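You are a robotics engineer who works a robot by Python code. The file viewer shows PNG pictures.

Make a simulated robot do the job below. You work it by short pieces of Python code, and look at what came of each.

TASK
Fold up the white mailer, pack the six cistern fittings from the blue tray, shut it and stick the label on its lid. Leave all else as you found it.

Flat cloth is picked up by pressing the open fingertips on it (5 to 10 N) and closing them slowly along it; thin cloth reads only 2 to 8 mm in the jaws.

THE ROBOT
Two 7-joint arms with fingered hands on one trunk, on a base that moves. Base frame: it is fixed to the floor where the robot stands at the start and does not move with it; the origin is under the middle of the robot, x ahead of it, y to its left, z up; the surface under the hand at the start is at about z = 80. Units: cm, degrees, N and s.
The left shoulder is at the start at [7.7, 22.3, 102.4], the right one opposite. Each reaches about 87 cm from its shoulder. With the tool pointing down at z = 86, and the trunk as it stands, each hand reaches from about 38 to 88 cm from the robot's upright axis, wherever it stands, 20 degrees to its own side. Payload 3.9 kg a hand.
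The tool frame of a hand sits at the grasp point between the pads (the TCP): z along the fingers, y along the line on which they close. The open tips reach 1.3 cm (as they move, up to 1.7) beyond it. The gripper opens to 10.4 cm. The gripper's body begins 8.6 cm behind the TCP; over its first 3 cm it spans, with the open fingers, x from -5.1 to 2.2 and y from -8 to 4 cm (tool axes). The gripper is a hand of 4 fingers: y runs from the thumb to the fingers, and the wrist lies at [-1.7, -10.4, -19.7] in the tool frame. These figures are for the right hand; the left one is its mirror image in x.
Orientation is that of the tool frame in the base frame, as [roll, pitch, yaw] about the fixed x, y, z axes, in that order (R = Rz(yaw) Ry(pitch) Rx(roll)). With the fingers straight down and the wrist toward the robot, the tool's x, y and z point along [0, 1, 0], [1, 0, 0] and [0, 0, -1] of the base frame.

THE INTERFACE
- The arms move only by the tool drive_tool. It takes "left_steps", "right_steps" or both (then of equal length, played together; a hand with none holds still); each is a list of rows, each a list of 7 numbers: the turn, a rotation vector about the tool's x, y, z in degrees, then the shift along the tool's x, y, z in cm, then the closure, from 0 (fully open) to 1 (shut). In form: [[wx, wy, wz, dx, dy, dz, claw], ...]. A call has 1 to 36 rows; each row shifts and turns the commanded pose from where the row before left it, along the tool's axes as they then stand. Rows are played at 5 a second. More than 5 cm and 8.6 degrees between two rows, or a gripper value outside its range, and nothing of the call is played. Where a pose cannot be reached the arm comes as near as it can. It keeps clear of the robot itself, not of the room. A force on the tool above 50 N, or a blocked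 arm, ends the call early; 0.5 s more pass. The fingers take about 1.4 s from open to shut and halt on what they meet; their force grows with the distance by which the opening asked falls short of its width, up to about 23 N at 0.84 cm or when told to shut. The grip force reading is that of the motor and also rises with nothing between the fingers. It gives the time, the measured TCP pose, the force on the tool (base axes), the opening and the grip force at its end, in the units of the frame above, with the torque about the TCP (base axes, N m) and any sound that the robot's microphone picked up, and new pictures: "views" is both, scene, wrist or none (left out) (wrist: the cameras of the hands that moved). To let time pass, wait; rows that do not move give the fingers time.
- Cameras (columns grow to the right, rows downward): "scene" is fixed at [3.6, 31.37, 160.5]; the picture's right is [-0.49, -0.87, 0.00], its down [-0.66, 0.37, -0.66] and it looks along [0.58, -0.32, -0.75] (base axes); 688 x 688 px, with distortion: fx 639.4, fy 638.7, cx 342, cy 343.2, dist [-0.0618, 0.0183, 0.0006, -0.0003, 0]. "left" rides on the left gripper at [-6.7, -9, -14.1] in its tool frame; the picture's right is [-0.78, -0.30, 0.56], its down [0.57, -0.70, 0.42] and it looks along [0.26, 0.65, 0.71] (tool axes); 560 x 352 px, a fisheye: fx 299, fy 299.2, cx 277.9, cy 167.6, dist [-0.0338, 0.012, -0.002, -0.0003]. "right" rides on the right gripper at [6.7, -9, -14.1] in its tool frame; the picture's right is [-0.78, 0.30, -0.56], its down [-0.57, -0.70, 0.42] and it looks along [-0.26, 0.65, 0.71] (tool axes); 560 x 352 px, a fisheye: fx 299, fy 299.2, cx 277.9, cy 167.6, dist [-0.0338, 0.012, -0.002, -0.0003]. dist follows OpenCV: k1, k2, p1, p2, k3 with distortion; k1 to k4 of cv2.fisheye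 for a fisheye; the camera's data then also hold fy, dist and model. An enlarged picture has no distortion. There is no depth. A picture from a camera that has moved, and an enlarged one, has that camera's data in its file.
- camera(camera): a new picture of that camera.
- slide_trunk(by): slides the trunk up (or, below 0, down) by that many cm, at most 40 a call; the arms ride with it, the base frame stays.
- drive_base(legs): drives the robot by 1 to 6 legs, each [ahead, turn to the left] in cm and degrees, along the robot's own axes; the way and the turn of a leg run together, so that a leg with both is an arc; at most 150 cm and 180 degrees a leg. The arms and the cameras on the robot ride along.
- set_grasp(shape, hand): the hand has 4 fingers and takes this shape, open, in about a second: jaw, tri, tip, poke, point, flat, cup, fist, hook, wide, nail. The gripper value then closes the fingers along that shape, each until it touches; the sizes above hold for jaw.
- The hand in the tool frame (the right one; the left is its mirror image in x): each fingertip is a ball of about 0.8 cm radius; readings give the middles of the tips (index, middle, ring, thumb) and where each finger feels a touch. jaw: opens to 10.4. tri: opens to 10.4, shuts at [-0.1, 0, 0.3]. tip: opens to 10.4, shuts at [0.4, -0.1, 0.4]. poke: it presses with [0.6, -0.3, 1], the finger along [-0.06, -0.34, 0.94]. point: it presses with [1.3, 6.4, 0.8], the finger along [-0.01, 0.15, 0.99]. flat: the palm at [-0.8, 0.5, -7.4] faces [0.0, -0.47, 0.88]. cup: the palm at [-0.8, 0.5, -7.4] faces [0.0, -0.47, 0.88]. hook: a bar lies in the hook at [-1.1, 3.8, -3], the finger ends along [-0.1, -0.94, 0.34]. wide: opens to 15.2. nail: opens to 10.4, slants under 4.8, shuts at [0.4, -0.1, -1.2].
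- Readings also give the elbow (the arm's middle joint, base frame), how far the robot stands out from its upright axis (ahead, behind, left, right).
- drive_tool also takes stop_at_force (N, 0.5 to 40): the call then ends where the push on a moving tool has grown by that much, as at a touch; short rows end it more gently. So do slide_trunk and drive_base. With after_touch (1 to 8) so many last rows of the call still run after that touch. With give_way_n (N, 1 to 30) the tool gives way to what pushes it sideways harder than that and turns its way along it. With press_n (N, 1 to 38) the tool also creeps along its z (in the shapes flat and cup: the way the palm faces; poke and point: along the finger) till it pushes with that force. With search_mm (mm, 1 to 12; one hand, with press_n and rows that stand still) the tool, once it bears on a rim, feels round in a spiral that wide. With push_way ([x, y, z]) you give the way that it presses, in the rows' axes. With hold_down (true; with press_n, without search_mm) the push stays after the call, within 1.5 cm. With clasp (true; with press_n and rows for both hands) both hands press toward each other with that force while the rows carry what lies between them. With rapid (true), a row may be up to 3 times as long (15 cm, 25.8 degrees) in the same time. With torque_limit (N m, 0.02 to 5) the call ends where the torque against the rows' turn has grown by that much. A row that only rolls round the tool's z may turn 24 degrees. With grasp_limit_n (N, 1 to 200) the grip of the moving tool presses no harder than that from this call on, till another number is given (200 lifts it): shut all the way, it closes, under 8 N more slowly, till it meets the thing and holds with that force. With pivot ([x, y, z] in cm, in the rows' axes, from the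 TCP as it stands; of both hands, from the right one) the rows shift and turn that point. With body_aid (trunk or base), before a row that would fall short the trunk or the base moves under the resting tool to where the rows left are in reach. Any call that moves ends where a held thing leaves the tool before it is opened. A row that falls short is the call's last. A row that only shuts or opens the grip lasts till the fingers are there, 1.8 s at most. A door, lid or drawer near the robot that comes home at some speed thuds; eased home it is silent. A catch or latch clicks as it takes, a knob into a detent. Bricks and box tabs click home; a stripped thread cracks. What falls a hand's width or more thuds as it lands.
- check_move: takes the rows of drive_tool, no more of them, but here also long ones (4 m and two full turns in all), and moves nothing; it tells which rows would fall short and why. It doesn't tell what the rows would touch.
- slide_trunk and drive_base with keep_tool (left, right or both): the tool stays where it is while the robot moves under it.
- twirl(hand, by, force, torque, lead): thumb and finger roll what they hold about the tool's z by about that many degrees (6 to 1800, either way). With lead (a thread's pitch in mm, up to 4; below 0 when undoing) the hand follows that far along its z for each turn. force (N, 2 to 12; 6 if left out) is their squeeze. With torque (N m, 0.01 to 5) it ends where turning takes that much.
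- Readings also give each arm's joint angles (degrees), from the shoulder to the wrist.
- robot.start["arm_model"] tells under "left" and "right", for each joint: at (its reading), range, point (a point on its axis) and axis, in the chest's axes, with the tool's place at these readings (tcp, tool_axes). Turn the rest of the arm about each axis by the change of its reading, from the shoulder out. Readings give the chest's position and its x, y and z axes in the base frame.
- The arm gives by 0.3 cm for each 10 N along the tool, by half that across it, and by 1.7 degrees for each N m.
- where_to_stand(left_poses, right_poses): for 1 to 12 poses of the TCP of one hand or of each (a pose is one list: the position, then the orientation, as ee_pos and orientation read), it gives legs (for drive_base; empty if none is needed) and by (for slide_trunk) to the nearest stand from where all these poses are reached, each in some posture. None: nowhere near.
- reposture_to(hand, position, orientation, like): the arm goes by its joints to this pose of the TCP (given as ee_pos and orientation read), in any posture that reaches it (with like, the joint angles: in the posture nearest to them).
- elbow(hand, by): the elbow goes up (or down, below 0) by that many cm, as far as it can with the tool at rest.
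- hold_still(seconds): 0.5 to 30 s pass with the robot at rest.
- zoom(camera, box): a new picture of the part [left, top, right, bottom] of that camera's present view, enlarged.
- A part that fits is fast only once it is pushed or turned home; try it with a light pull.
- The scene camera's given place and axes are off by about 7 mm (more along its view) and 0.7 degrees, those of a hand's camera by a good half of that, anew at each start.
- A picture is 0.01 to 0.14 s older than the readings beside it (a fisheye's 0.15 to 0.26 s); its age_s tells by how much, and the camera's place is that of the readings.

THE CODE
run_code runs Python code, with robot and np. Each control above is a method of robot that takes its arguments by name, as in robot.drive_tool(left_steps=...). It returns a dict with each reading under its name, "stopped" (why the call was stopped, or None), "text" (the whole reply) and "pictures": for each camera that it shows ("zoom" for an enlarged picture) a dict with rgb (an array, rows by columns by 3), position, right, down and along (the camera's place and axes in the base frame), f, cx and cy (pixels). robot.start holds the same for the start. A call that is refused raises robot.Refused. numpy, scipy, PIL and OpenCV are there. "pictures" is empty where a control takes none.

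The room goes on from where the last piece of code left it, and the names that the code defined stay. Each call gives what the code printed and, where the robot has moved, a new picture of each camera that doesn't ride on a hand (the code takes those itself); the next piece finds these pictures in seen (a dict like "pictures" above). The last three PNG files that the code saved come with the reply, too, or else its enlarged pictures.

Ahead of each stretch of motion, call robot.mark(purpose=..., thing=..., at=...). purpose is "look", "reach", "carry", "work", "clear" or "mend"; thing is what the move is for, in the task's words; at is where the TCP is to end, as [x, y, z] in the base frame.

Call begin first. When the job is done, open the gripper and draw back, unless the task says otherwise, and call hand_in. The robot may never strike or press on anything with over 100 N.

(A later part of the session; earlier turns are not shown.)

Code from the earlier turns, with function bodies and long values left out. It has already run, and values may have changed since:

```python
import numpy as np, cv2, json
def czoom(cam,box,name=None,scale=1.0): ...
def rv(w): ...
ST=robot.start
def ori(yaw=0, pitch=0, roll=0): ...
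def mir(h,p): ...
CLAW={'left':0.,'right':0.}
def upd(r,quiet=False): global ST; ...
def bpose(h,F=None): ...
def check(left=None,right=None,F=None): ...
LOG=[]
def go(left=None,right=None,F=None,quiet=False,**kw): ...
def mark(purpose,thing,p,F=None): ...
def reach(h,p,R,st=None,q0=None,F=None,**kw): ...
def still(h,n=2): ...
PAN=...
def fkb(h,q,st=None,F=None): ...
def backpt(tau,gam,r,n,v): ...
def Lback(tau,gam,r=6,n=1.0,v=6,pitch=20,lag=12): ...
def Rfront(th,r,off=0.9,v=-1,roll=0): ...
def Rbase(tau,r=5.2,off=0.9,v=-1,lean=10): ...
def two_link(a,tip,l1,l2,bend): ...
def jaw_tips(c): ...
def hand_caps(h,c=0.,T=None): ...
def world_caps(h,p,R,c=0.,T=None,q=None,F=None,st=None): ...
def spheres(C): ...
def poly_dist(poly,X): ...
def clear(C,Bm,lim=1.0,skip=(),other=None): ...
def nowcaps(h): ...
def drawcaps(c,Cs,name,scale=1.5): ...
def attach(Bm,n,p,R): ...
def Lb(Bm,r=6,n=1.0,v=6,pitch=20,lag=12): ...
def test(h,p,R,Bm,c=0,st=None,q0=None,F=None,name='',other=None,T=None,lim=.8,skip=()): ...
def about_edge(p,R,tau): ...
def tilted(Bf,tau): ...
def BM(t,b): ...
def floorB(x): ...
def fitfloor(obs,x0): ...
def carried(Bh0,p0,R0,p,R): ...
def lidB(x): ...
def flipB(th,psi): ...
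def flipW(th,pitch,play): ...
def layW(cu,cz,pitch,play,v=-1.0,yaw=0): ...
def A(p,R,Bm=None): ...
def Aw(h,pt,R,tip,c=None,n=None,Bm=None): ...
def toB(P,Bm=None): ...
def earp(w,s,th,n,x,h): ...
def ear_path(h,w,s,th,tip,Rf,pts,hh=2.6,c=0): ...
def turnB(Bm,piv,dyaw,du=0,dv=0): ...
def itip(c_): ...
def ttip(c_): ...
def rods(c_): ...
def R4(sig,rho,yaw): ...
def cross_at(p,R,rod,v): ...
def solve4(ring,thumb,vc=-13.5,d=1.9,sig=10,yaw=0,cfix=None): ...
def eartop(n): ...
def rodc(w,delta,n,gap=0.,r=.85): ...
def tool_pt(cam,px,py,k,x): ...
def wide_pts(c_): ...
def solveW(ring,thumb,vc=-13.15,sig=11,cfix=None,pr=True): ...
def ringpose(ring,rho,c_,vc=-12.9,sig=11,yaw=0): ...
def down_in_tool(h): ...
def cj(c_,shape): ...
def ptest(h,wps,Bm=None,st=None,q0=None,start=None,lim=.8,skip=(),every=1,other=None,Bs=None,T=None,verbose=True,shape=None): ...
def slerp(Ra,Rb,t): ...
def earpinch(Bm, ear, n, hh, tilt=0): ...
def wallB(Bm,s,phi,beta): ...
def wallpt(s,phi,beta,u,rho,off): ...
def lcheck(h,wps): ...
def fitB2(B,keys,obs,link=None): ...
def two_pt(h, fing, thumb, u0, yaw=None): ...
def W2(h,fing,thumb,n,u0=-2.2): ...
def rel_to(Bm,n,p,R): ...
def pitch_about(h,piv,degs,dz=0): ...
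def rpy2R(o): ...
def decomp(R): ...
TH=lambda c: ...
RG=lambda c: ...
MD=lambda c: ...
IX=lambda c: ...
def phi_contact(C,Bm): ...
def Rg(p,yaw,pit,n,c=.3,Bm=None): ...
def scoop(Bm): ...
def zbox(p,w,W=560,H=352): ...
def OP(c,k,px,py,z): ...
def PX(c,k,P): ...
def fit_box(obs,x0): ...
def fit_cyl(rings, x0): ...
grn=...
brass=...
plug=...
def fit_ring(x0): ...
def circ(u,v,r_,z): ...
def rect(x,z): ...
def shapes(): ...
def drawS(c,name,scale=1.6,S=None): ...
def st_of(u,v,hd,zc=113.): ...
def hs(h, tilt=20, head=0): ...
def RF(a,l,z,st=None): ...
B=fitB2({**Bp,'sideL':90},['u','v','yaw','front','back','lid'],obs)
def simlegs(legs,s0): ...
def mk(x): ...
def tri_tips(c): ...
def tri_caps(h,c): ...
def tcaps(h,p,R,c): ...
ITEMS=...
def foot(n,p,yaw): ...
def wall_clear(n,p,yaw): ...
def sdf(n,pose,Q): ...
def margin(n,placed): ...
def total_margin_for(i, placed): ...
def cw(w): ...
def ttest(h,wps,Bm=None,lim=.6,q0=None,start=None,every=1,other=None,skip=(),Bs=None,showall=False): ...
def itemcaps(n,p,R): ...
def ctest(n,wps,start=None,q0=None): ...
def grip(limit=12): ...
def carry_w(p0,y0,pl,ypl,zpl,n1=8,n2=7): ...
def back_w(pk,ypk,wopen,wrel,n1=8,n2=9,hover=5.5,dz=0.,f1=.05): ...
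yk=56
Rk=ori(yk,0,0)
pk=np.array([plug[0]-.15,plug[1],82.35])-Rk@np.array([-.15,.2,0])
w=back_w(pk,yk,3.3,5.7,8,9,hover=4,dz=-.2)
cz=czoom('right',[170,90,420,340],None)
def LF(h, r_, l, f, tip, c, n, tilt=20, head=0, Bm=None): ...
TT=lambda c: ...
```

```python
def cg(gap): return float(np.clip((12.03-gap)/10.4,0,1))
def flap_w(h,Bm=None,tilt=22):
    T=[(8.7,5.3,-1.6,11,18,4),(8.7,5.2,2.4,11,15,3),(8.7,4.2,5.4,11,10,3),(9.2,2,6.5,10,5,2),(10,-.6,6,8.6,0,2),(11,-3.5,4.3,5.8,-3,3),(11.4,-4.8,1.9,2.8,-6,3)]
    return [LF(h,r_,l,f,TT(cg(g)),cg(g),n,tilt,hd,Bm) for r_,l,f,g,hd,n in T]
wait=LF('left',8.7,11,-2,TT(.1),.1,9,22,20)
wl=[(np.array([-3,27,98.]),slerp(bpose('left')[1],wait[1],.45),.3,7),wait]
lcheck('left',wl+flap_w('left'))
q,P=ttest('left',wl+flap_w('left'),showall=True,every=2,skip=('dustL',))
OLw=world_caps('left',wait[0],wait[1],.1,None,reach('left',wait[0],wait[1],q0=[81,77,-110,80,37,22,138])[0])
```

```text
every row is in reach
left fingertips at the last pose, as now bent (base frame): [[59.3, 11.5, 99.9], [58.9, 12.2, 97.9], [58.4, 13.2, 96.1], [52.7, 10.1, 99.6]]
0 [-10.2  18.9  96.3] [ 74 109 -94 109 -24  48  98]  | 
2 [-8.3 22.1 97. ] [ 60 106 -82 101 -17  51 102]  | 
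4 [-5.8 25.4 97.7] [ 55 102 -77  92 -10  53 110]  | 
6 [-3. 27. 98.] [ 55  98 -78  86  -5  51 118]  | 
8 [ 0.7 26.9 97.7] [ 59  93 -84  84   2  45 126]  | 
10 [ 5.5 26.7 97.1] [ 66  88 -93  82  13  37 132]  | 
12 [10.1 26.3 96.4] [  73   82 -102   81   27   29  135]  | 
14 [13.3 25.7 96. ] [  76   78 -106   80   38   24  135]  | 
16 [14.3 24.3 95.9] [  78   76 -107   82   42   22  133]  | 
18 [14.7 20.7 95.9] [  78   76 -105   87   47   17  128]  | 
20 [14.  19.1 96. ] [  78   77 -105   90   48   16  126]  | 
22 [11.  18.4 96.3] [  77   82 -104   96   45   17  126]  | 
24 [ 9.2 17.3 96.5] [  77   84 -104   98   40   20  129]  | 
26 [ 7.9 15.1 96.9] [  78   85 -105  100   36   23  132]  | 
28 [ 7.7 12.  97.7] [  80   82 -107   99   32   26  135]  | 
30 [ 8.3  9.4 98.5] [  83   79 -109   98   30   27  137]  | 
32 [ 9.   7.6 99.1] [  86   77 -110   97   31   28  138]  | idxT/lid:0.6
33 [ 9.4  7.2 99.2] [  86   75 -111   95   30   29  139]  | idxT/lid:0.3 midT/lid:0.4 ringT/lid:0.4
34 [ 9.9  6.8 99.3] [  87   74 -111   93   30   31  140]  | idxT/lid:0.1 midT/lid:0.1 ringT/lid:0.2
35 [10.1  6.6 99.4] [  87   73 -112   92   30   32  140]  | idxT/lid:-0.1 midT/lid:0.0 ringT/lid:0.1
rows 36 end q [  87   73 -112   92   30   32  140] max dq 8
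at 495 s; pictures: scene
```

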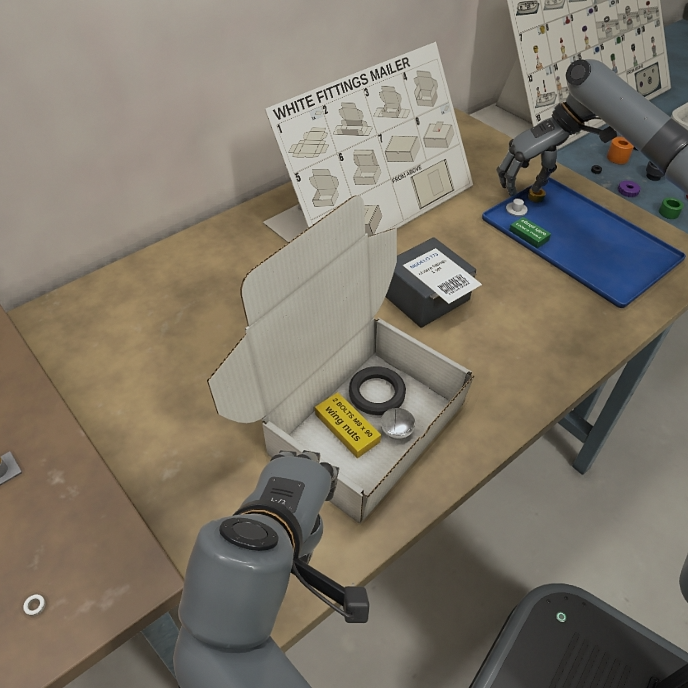

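```python
pk=np.array([plug[0],plug[1],82.42])-Rk@np.array([-.35,.15,0]); ITEMS['plug']=(2.08,0,2.18,2.18,1,1.9)
wd=[(pk+[0,0,1.1],Rk,cw(3.1),2),(pk,Rk,cw(3.0),2)]
wc=carry_w(pk,yk,(2,8.1),-18,82.3,10,10)
cl_=CLAW['right']; CLAW['right']=cw(2); q,P=ctest('plug',[(a,b,cw(2.8),n) for a,b,c,n in wc],start=(pk,Rk)); CLAW['right']=cl_
print(clear(tcaps('right',*P[-1])+world_caps('right',*P[-1],None,q)[-2:],B,5,tuple(PAN)+('table',),OLw))
mark('reach','white plug',pk); go(right=wd,quiet=True); r=grip(10)
print(ST['right_fingertips'])
if 1.0<ST['right_grip_width']<2.6:
    wc=carry_w(bpose('right')[0],yk,(2,8.1),-18,bpose('right')[0][2]-.15,10,10)
    check(left=wl,right=wc); mark('carry','white plug into the mailer',wc[-1][0]); r=go(left=wl,right=wc)
cs=czoom('scene',[220,240,510,530],'s.png',1.4)
cz=czoom('right',[120,60,400,340],'r.png',1.4)
```

```text
rows 30 end q [ 91  13 -98  85  57 -81 121] max dq 15

t 497.1 stopped: None
  left jaw tcp [-10.82  18.05  96.13] F [ 0.1 -0.6  0. ] w 5.08 gf 0.1 q [  88  110 -108  111  -28   47   98]
  right tri tcp [ 22.43 -61.29  82.4 ] F [ 0.2 -0.1  1.2] w 1.07 gf 5.4 q [ 40  59  -9  42  87 -80 -68]
  * left_mean force [-0.06, 0.07, 0.09]
  * right_mean force [0.14, -0.09, 0.06]
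  * right_touch [[0.2, 0.37, 0.47], None, None, [-0.17, -1.28, 0.25]]
  * right joints allow a turn about the tool's z of [170.0, 0.0]
[[0.68, 0.81, 0.56], [-1.11, 1.42, 0.41], [-2.99, -0.78, -5.39], [0.02, -1.94, 0.32]]
left 30 rows; max step 2.39 max turn 7.72
right 30 rows; max step 4.51 max turn 3.93
every row is in reach
left fingertips at the last pose, as now bent (base frame): [[59.2, 32.1, 96.4], [58.5, 32.6, 94.5], [57.6, 33.4, 92.7], [53.8, 28.0, 96.1]]
right fingertips at the last pose, as now bent (base frame): [[49.1, 10.2, 81.6], [49.8, 8.5, 81.7], [47.8, 6.5, 87.5], [46.3, 9.4, 81.8]]
t 503.4 stopped: None
  left jaw tcp [14.   25.43 95.84] F [-0.  -0.6  0.5] w 9.24 gf 0.0 q [  76   77 -105   80   39   23  136]
  right tri tcp [ 2.67  6.27 82.18] F [ 0.5 -0.7  2.2] w 1.06 gf 8.0 q [ 69   8 -77  80  32 -95 106]
  * right_touch [[0.14, 0.4, 0.43], [-0.81, 0.77, 0.28], None, [-0.21, -1.11, 0.38]]
  * left joints allow a turn about the tool's z of [60.0, -20.0]
  * right joints allow a turn about the tool's z of [40.0, -150.0]
at 503 s; pictures: scene, s.png, r.png
```

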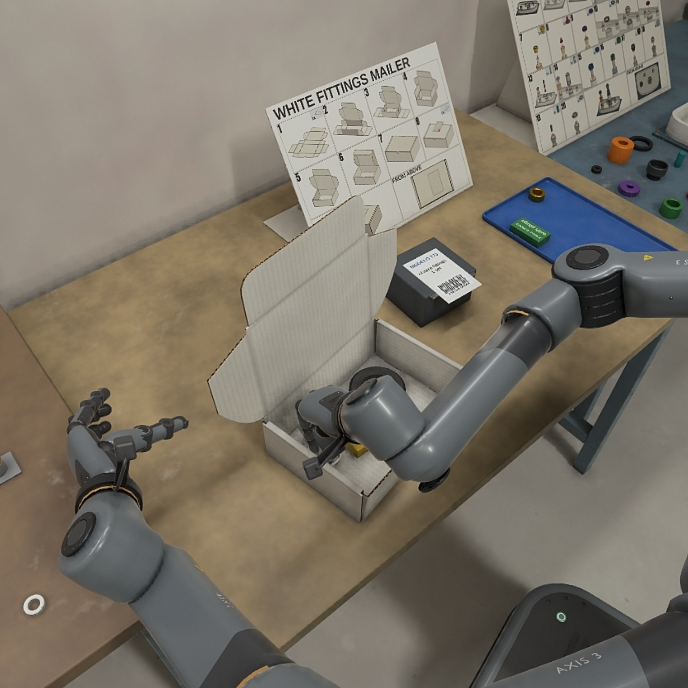

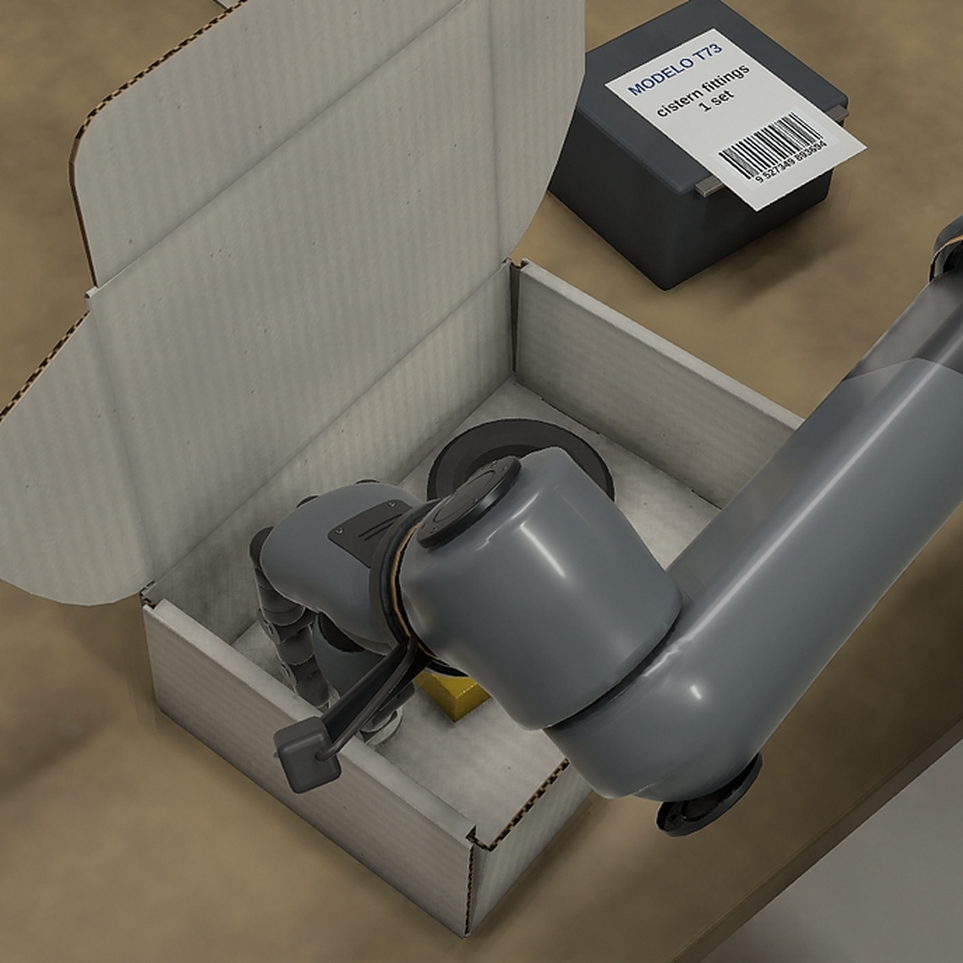

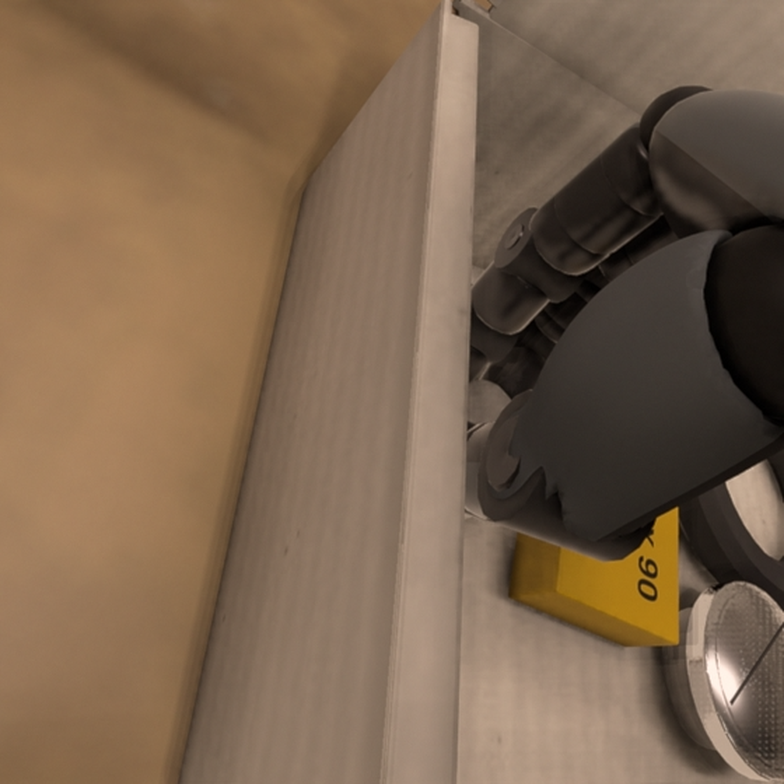

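```python
yk=-82; Rk=ori(yk,0,0); pk=np.array([brass[0],brass[1],81.9])-Rk@np.array([.0,0,0])
w=back_w(pk,yk,4.7,3.1,10,10,hover=4,f1=-.03)
ttest('right',w+[(pk,Rk,None,3)],skip=('base','table'),other=nowcaps('left')); check(right=w+[(pk,Rk,None,3)])
```

```text
rows 30 end q [ 59  73 -81  64  62 -75 110] max dq 10
right 30 rows; max step 5.0 max turn 5.48
every row is in reach
right fingertips at the last pose, as now bent (base frame): [[82.5, -60.6, 81.4], [81.0, -61.7, 81.5], [78.6, -60.7, 88.3], [81.1, -58.5, 81.5]]
at 503 s; pictures: scene
```

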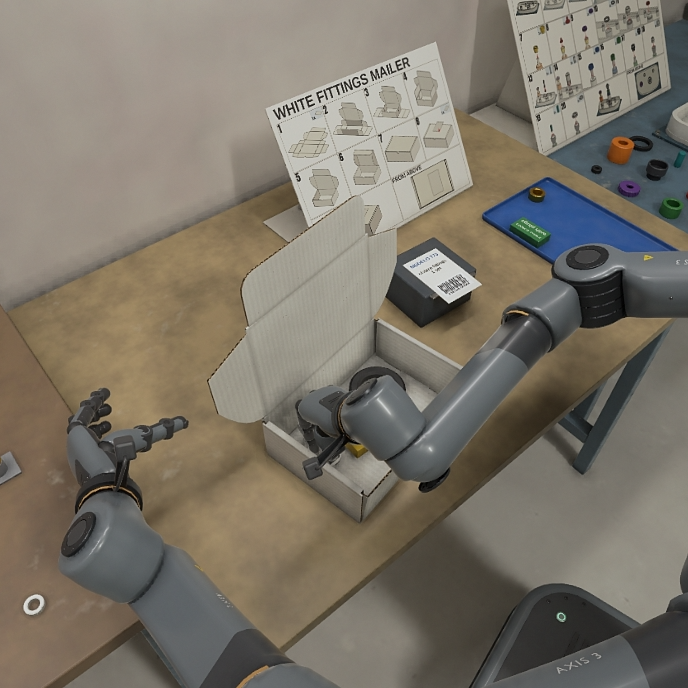

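```python
w=back_w(pk,yk,4.7,3.1,11,10,hover=4,f1=-.03)
mark('reach','brass ring',pk); r=go(right=w)
cz=czoom('right',[170,90,420,340],None); drawS(cz,'r.png',1.6)
cs=czoom('scene',[260,260,510,510],'s2.png',1.4)
```

```text
t 510.6 stopped: None
  left jaw tcp [14.03 25.39 95.85] F [ 0.4 -1.   1. ] w 9.24 gf 0.0 q [  75   77 -105   80   39   23  136]
  right tri tcp [ 22.59 -68.44  85.87] F [ 0.4 -1.  -1. ] w 4.59 gf 0.1 q [ 58  76 -74  67  61 -80 108]
  * right joints allow a turn about the tool's z of [30.0, -80.0]
at 511 s; pictures: scene, r.png, s2.png
```

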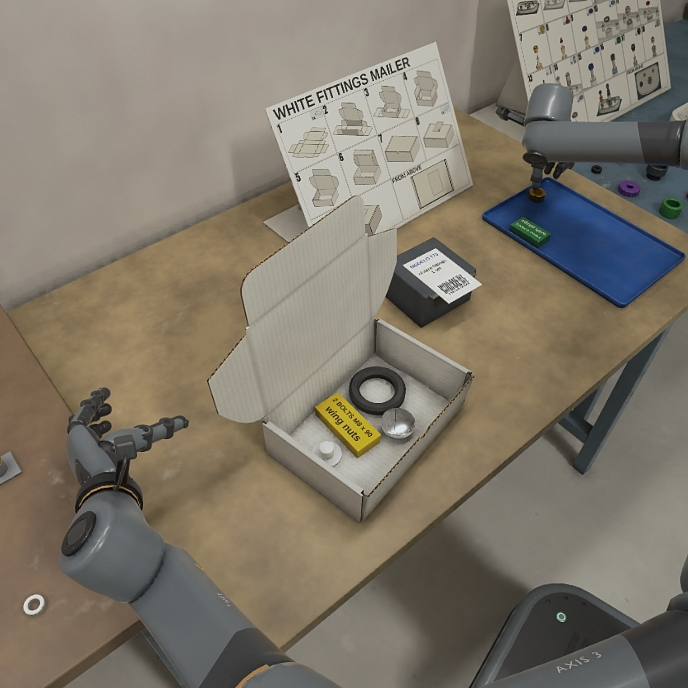

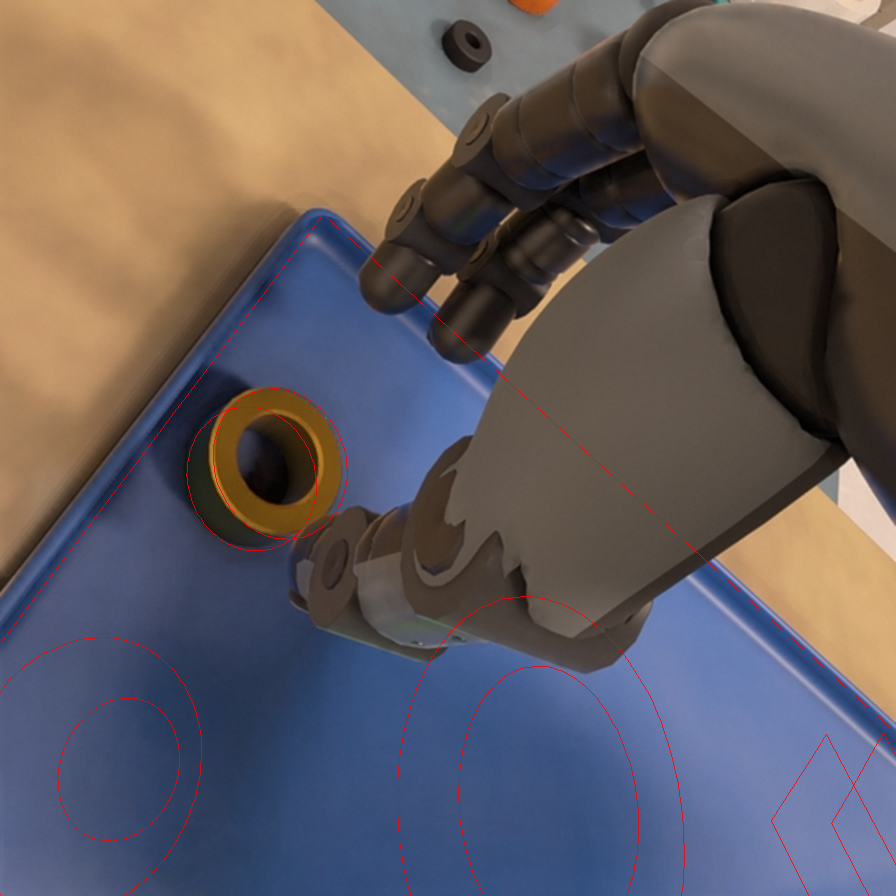

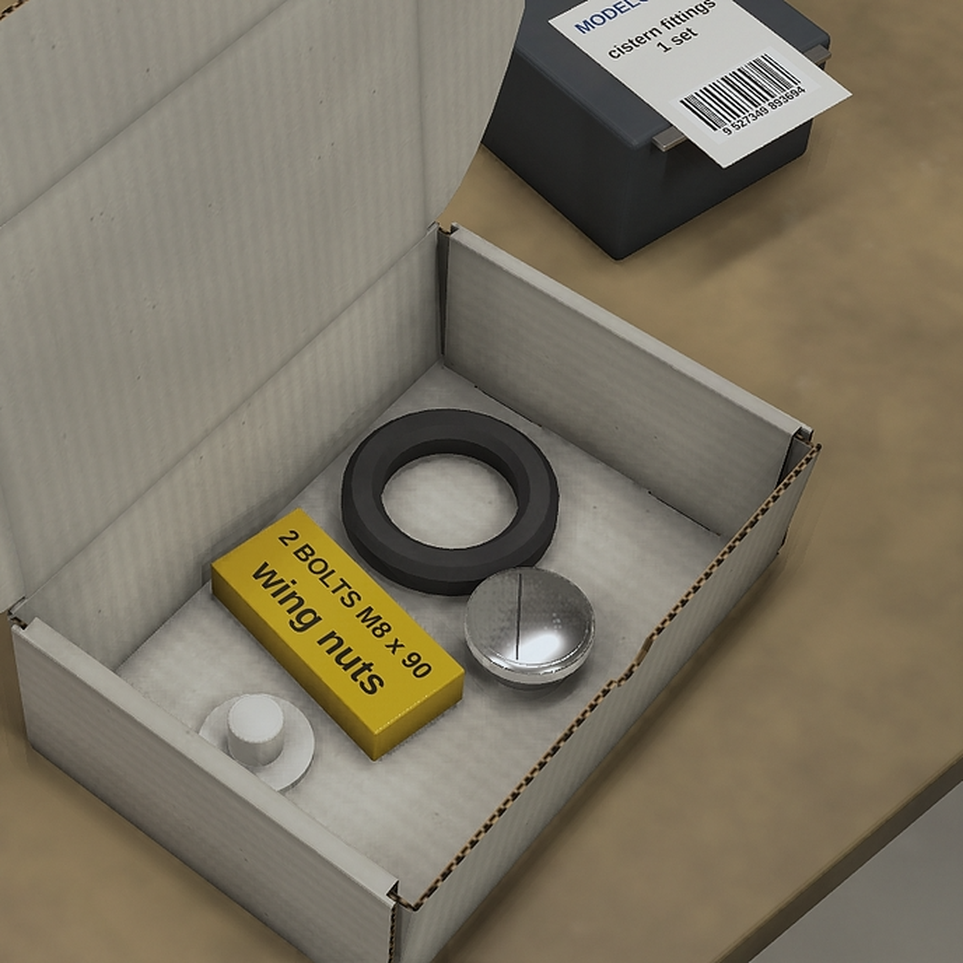

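```python
pk=pk+[.05,0,0]
wd=[(pk+[0,0,1.1],Rk,cw(4.6),2),(pk,Rk,cw(4.5),2)]
def carry2(p0,z): 
    w=carry_w(p0,yk,(-4.4,5.6),68,z,13,13); w[0]=(w[0][0],ori(yk+3,0,0),1,2); return w
wc=carry2(pk,81.8)
cl_=CLAW['right']; CLAW['right']=cw(3.4); q,P=ctest('brass',[(a,b,cw(4.2),n) for a,b,c,n in wc],start=(pk,Rk)); CLAW['right']=cl_
mark('reach','brass ring',pk); go(right=wd,quiet=True); r=grip(12)
print(ST['right_fingertips'])
if 2.2<ST['right_grip_width']<3.8:
    wc=carry2(bpose('right')[0],bpose('right')[0][2]-.15)
    check(right=wc); mark('carry','brass ring into the mailer',wc[-1][0]); r=go(right=wc)
cs=czoom('scene',[220,240,510,530],'s.png',1.2)
cz=czoom('right',[120,60,400,340],'r.png',1.4)
```

```text
rows 36 end q [ 59  34 -71 107  53 -53  21] max dq 15
t 513.4 stopped: None
  left jaw tcp [13.94 25.43 95.83] F [-0.3 -0.7 -0.5] w 9.24 gf 0.1 q [  76   77 -105   80   39   23  136]
  right tri tcp [ 22.85 -68.08  81.85] F [-0.5 -0.7  0.7] w 2.66 gf 12.0 q [ 57  73 -78  64  60 -76 110]
  * left_mean force [-0.04, 0.06, -0.03]
  * right_mean force [-0.06, 0.01, 0.07]
  * right_touch [[0.56, 1.6, 0.4], [-0.7, 1.62, 0.43], None, [-0.2, -1.57, 0.25]]
  * right joints allow a turn about the tool's z of [20.0, -70.0]
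[[0.89, 2.14, 0.42], [-1.03, 2.04, 0.36], [-3.02, -0.77, -5.98], [-0.07, -2.2, 0.2]]
right 36 rows; max step 3.6 max turn 7.18
every row is in reach
right fingertips at the last pose, as now bent (base frame): [[42.0, 6.8, 81.4], [44.0, 6.7, 81.4], [45.9, 4.0, 87.8], [43.0, 2.5, 81.6]]
t 521.1 stopped: None
  left jaw tcp [13.95 25.48 95.81] F [0.6 0.1 0. ] w 9.24 gf 0.0 q [  76   77 -105   80   39   23  136]
  right tri tcp [-3.48  2.51 81.79] F [-0.9  0.2 -1. ] w 2.53 gf 11.6 q [ 70  38 -83 108  57 -44  28]
  * right_touch [[0.54, 1.7, 0.45], [-0.71, 1.6, 0.38], None, [-0.03, -1.58, 0.29]]
  * right joints allow a turn about the tool's z of [150.0, -130.0]
at 521 s; pictures: scene, s.png, r.png
```

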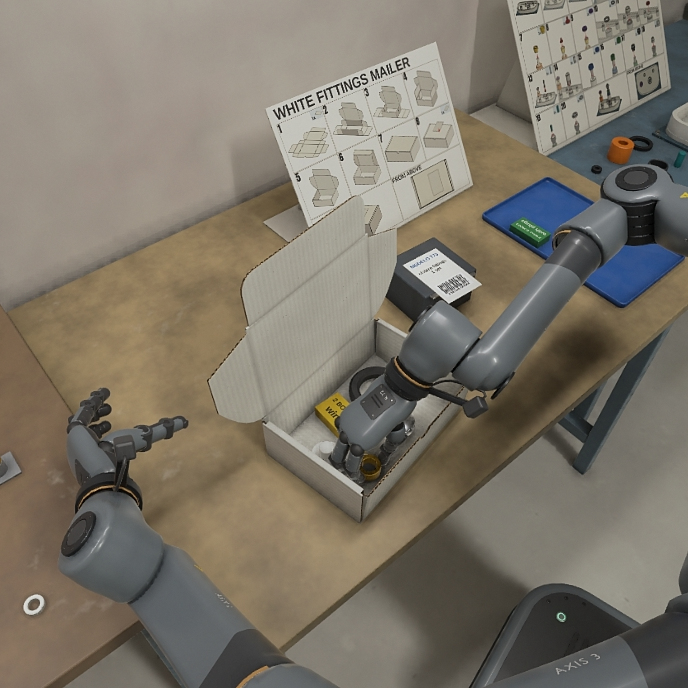

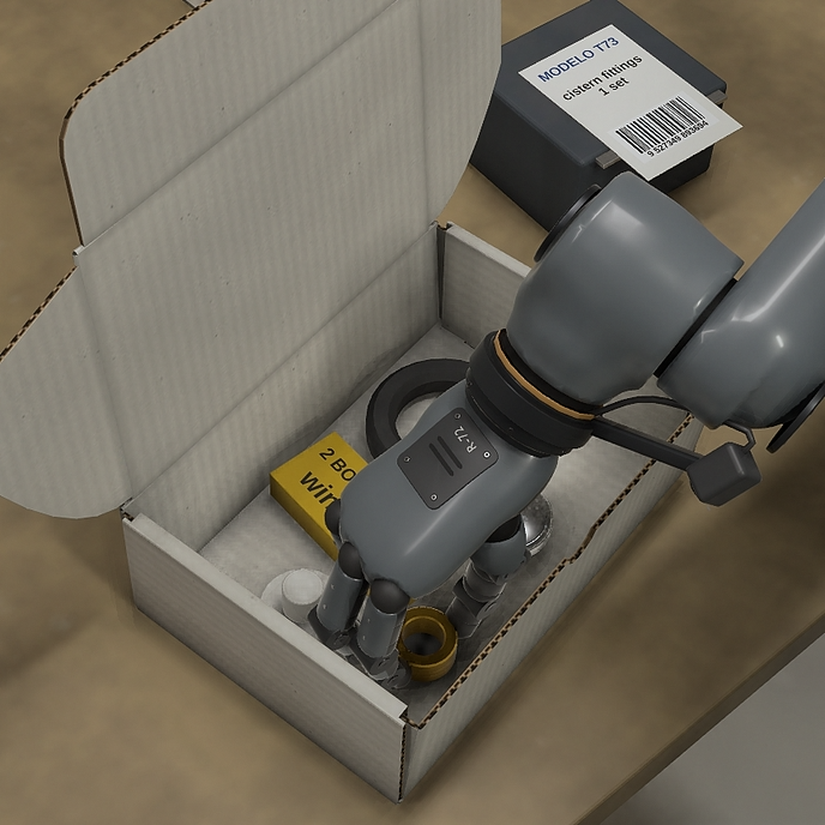

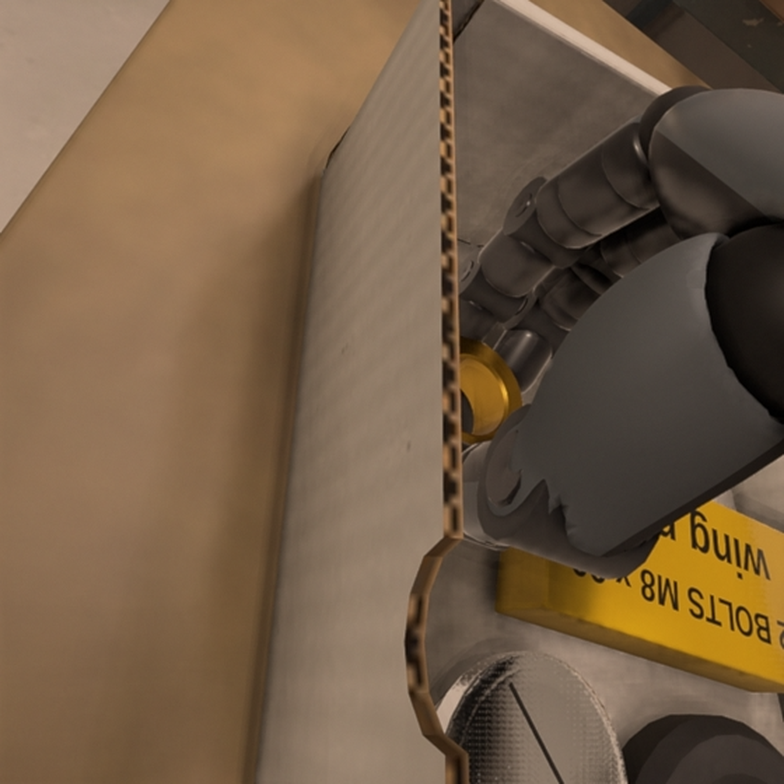

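```python
yk=grn[2]; Rk=ori(yk,0,0); pk=np.array([grn[0],grn[1],81.98])
w=back_w(pk,yk,8.6,4.3,9,9,hover=4.5,dz=-.12)
ttest('right',w+[(pk,Rk,None,3)],skip=('base','table'),other=nowcaps('left')); check(right=w+[(pk,Rk,None,3)])
mark('reach','green carton of wall screws',pk); r=go(right=w)
cz=czoom('right',[150,70,420,340],None); drawS(cz,'r.png',1.6)
cs=czoom('scene',[260,260,510,510],'s2.png',1.4)
```

```text
rows 29 end q [ -3  79 -11 104  53 -48  39] max dq 8
right 29 rows; max step 4.28 max turn 5.54
every row is in reach
right fingertips at the last pose, as now bent (base frame): [[74.3, -48.9, 81.6], [74.5, -50.8, 81.6], [72.6, -53.1, 88.4], [70.2, -50.6, 81.7]]
t 527.6 stopped: None
  left jaw tcp [13.94 25.44 95.83] F [ 0.3 -0.3 -0.2] w 9.24 gf 0.1 q [  76   77 -105   80   39   23  136]
  right tri tcp [ 15.21 -57.02  86.41] F [-1.2  0.2 -0.2] w 8.69 gf 0.1 q [ 47 107 -74 110  64 -30  54]
  * right joints allow a turn about the tool's z of [150.0, -10.0]
at 528 s; pictures: scene, r.png, s2.png
```

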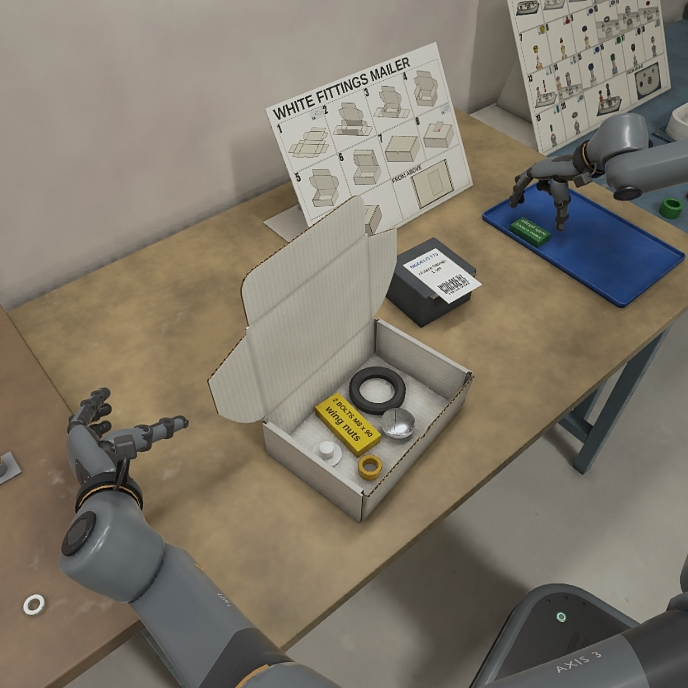

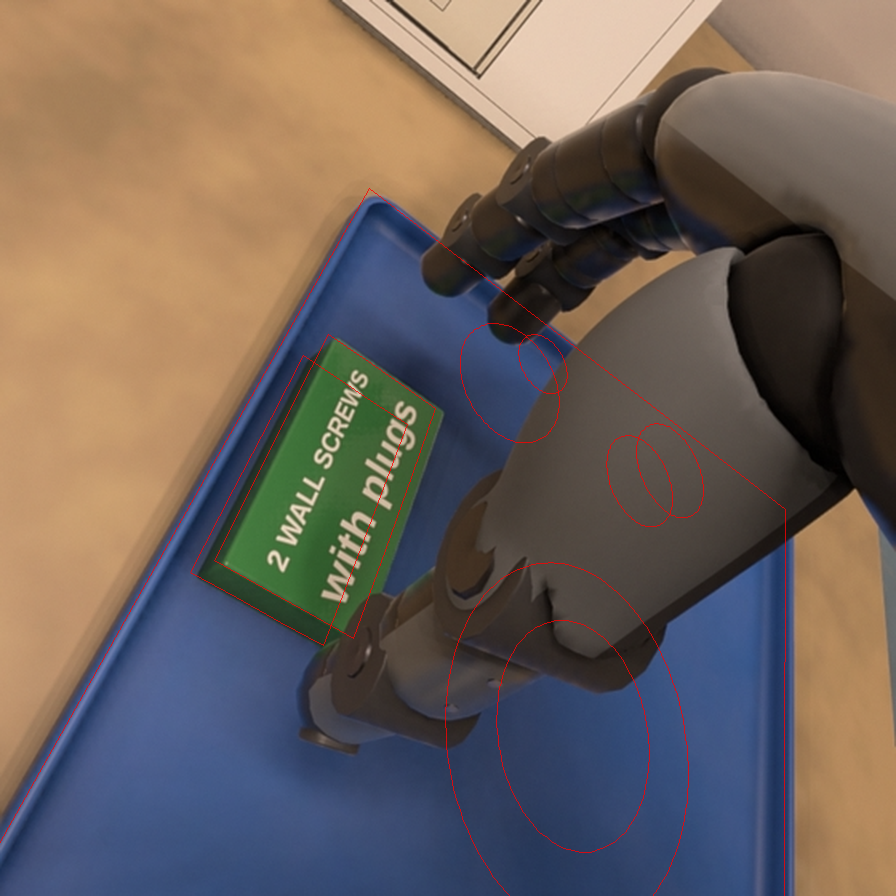

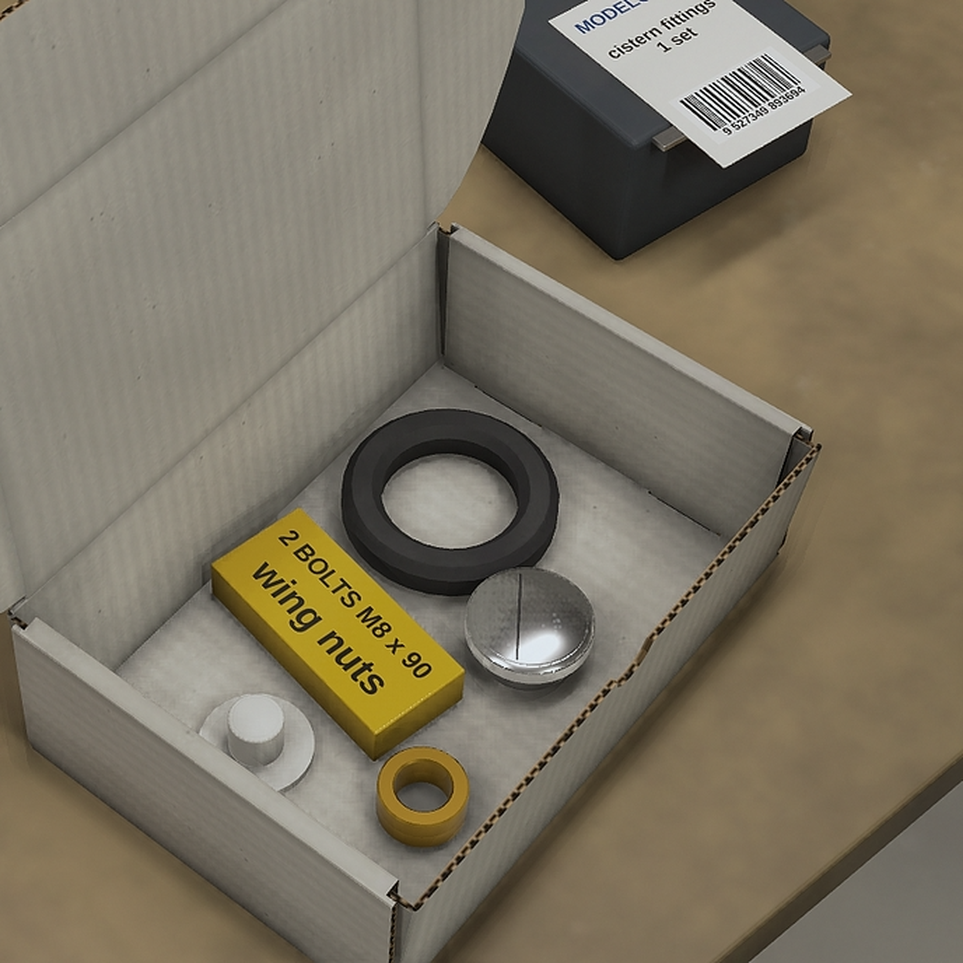

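```python
pk=pk+[0,-.1,0]
wd=[(pk+[0,0,1.2],Rk,cw(8.5),2),(pk,Rk,cw(8.3),2)]
wc=carry_w(pk,yk,(1.2,2.3),-10.5,83.75,9,10)
cl_=CLAW['right']; CLAW['right']=cw(7); q,P=ctest('grn',[(a,b,cw(7.8),n) for a,b,c,n in wc],start=(pk,Rk)); CLAW['right']=cl_
OR=tcaps('right',*P[-1])+world_caps('right',*P[-1],None,q)[-2:]
ttest('left',flap_w('left'),other=OR,skip=('dustL','lid'),lim=2)
for th in (30,60,90,120,150):
    for lid in (0,15,28): 
        t=clear(OR,{**B,'dustL':th,'lid':lid},1,('base','table','back'))
        if t: print(th,lid,t[:80])
mark('reach','green carton of wall screws',pk); go(right=wd,quiet=True); r=grip(12)
if 6<ST['right_grip_width']<7.4:
    wc=carry_w(bpose('right')[0],yk,(1.2,2.3),-10.5,bpose('right')[0][2]+1.76,9,10)
    check(right=wc); mark('carry','green carton into the mailer',wc[-1][0]); r=go(right=wc)
cs=czoom('scene',[180,220,510,550],'s.png',1.4)
cz=czoom('right',[120,60,400,340],'r.png',1.4)
```

```text
rows 29 end q [ 87  28 -96 102  49 -80 116] max dq 13
rows 20 end q [  87   73 -111   92   30   31  140] max dq 3
t 530.1 stopped: None
  left jaw tcp [13.93 25.44 95.83] F [ 0.3  0.1 -0.3] w 9.24 gf 0.1 q [  75   77 -104   80   39   23  135]
  right tri tcp [ 15.75 -56.63  81.94] F [ 0.5 -0.7 -0.2] w 6.52 gf 11.4 q [ 46 101 -80 106  53 -26  62]
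  * left_mean force [-0.01, -0.17, 0.0]
  * right_mean force [-0.23, -0.12, -0.08]
  * right_touch [[0.98, 3.3, 0.5], [-1.06, 3.37, 0.34], None, [0.04, -3.63, 0.33]]
  * right joints allow a turn about the tool's z of [150.0, -10.0]
right 29 rows; max step 4.02 max turn 0.33
every row is in reach
right fingertips at the last pose, as now bent (base frame): [[53.2, 5.5, 83.7], [53.6, 3.5, 83.7], [49.4, 0.7, 89.7], [45.3, 3.0, 83.8]]
t 536.2 stopped: None
  left jaw tcp [13.94 25.46 95.82] F [-0.1 -1.  -0.1] w 9.24 gf 0.1 q [  75   77 -105   80   39   23  136]
  right tri tcp [ 2.67  0.21 84.06] F [ 0.2 -1.1 -0.6] w 6.51 gf 12.4 q [ 76  27 -86 101  41 -88 109]
  * right_touch [[0.97, 3.29, 0.36], [-1.21, 3.24, 0.4], None, [-0.05, -3.68, 0.3]]
  * right joints allow a turn about the tool's z of [100.0, -80.0]
at 536 s; pictures: scene, s.png, r.png
```

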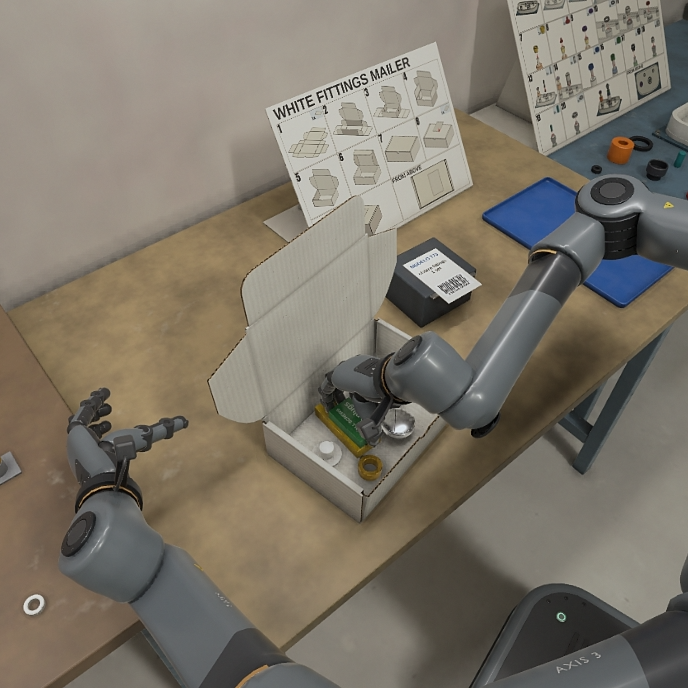

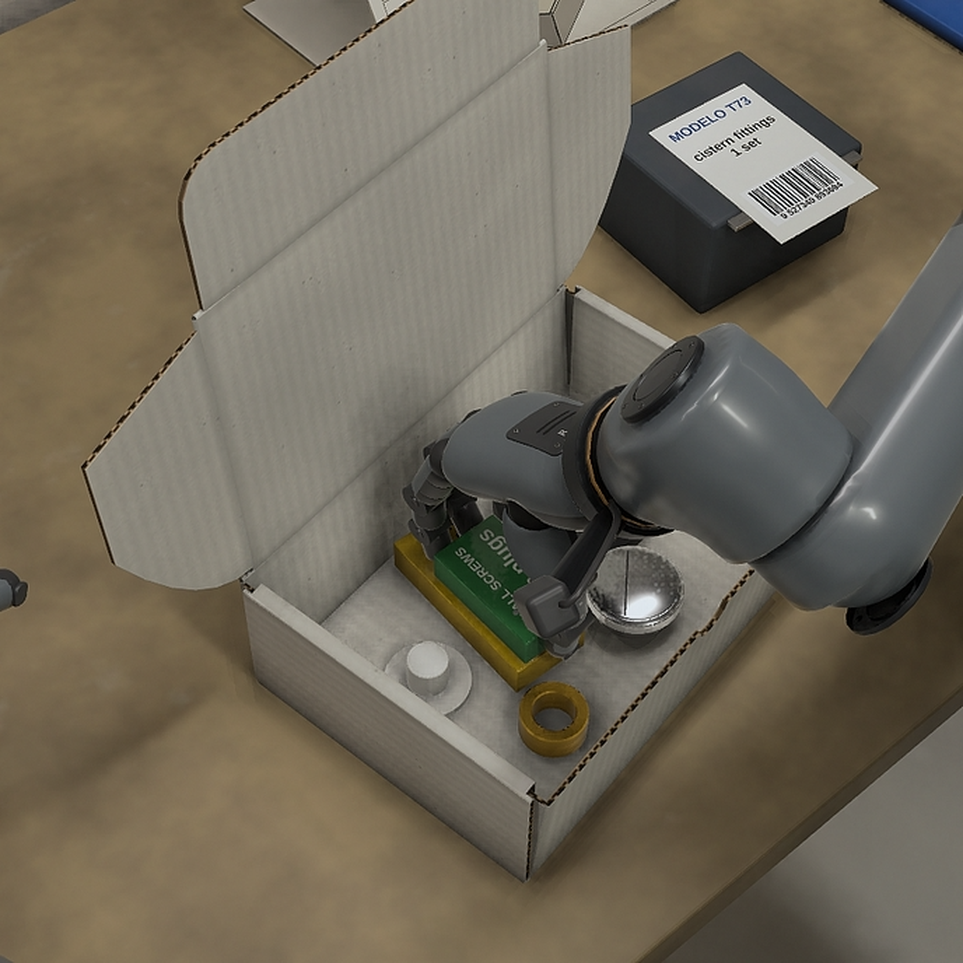

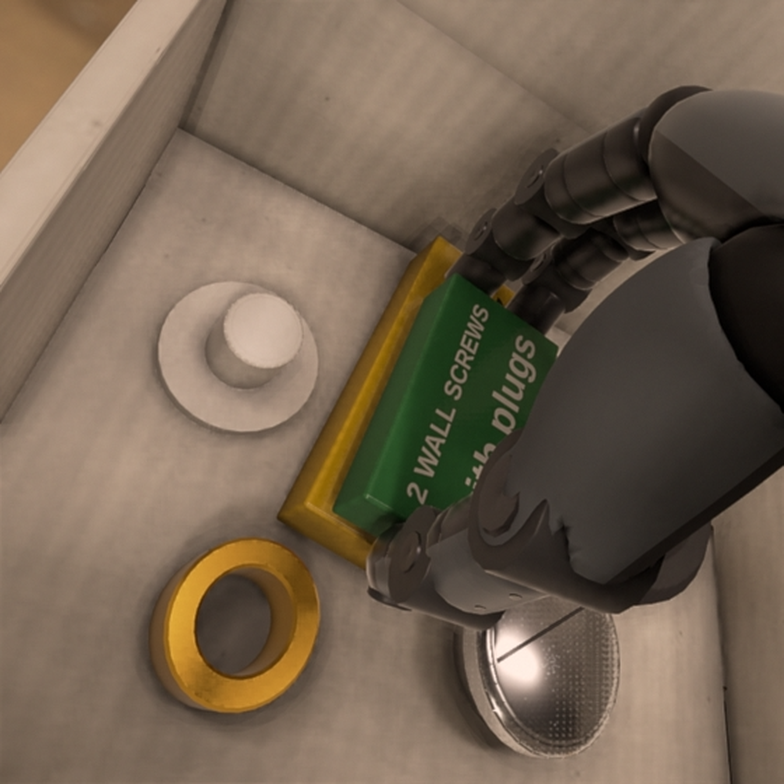

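```python
mark('work','hold the mailer down by the cartons',bpose('right')[0]-[0,0,.4])
r=robot.drive_tool(right_steps=[[0,0,0,0,0,.3,1]]+still('right',5),press_n=12,hold_down=True,grasp_limit_n=16); LOG.append(r); upd(r)
fl=flap_w('left')
mark('work','left dust flap of the lid',fl[2][0])
r=go(left=fl[:3])
cs=czoom('scene',[160,190,510,540],'s.png',1.5)
cl=czoom('left',[100,0,452,352],'l.png',1.6)
```

```text
t 537.6 stopped: None
  left jaw tcp [13.82 25.49 95.85] F [0.1 0.9 0.4] w 9.24 gf 0.1 q [  75   77 -105   80   39   23  136]
  right tri tcp [ 2.63  0.48 83.73] F [ 0.8 -0.7 10.5] w 6.46 gf 16.1 q [ 75  27 -86 100  40 -87 109]
  * left_mean force [-0.05, 0.16, -0.09]
  * right_mean force [0.9, -0.79, 11.99]
  * right_still pressing with 12
  * right_touch [[0.98, 3.27, 0.32], [-1.12, 3.35, 0.28], None, [0.03, -3.68, 0.29]]
  * right joints allow a turn about the tool's z of [100.0, -80.0]
t 540.1 stopped: None
  left jaw tcp [ 8.67 16.31 96.8 ] F [ 5.2  2.1 -1.1] w 9.16 gf 0.1 q [  75   84 -102   98   35   21  133]
  right tri tcp [ 2.6   0.5  83.72] F [ 0.  -0.5 11.3] w 6.43 gf 16.2 q [ 75  27 -86 100  40 -87 109]
  * left_touch [None, None, None, [0.62, -6.12, 0.93]]
  * right_still pressing with 12
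  * right_touch [[0.98, 3.31, 0.47], [-1.17, 3.35, 0.43], None, [0.0, -3.66, 0.28]]
  * left joints allow a turn about the tool's z of [100.0, -20.0]
at 540 s; pictures: scene, s.png, l.png
```

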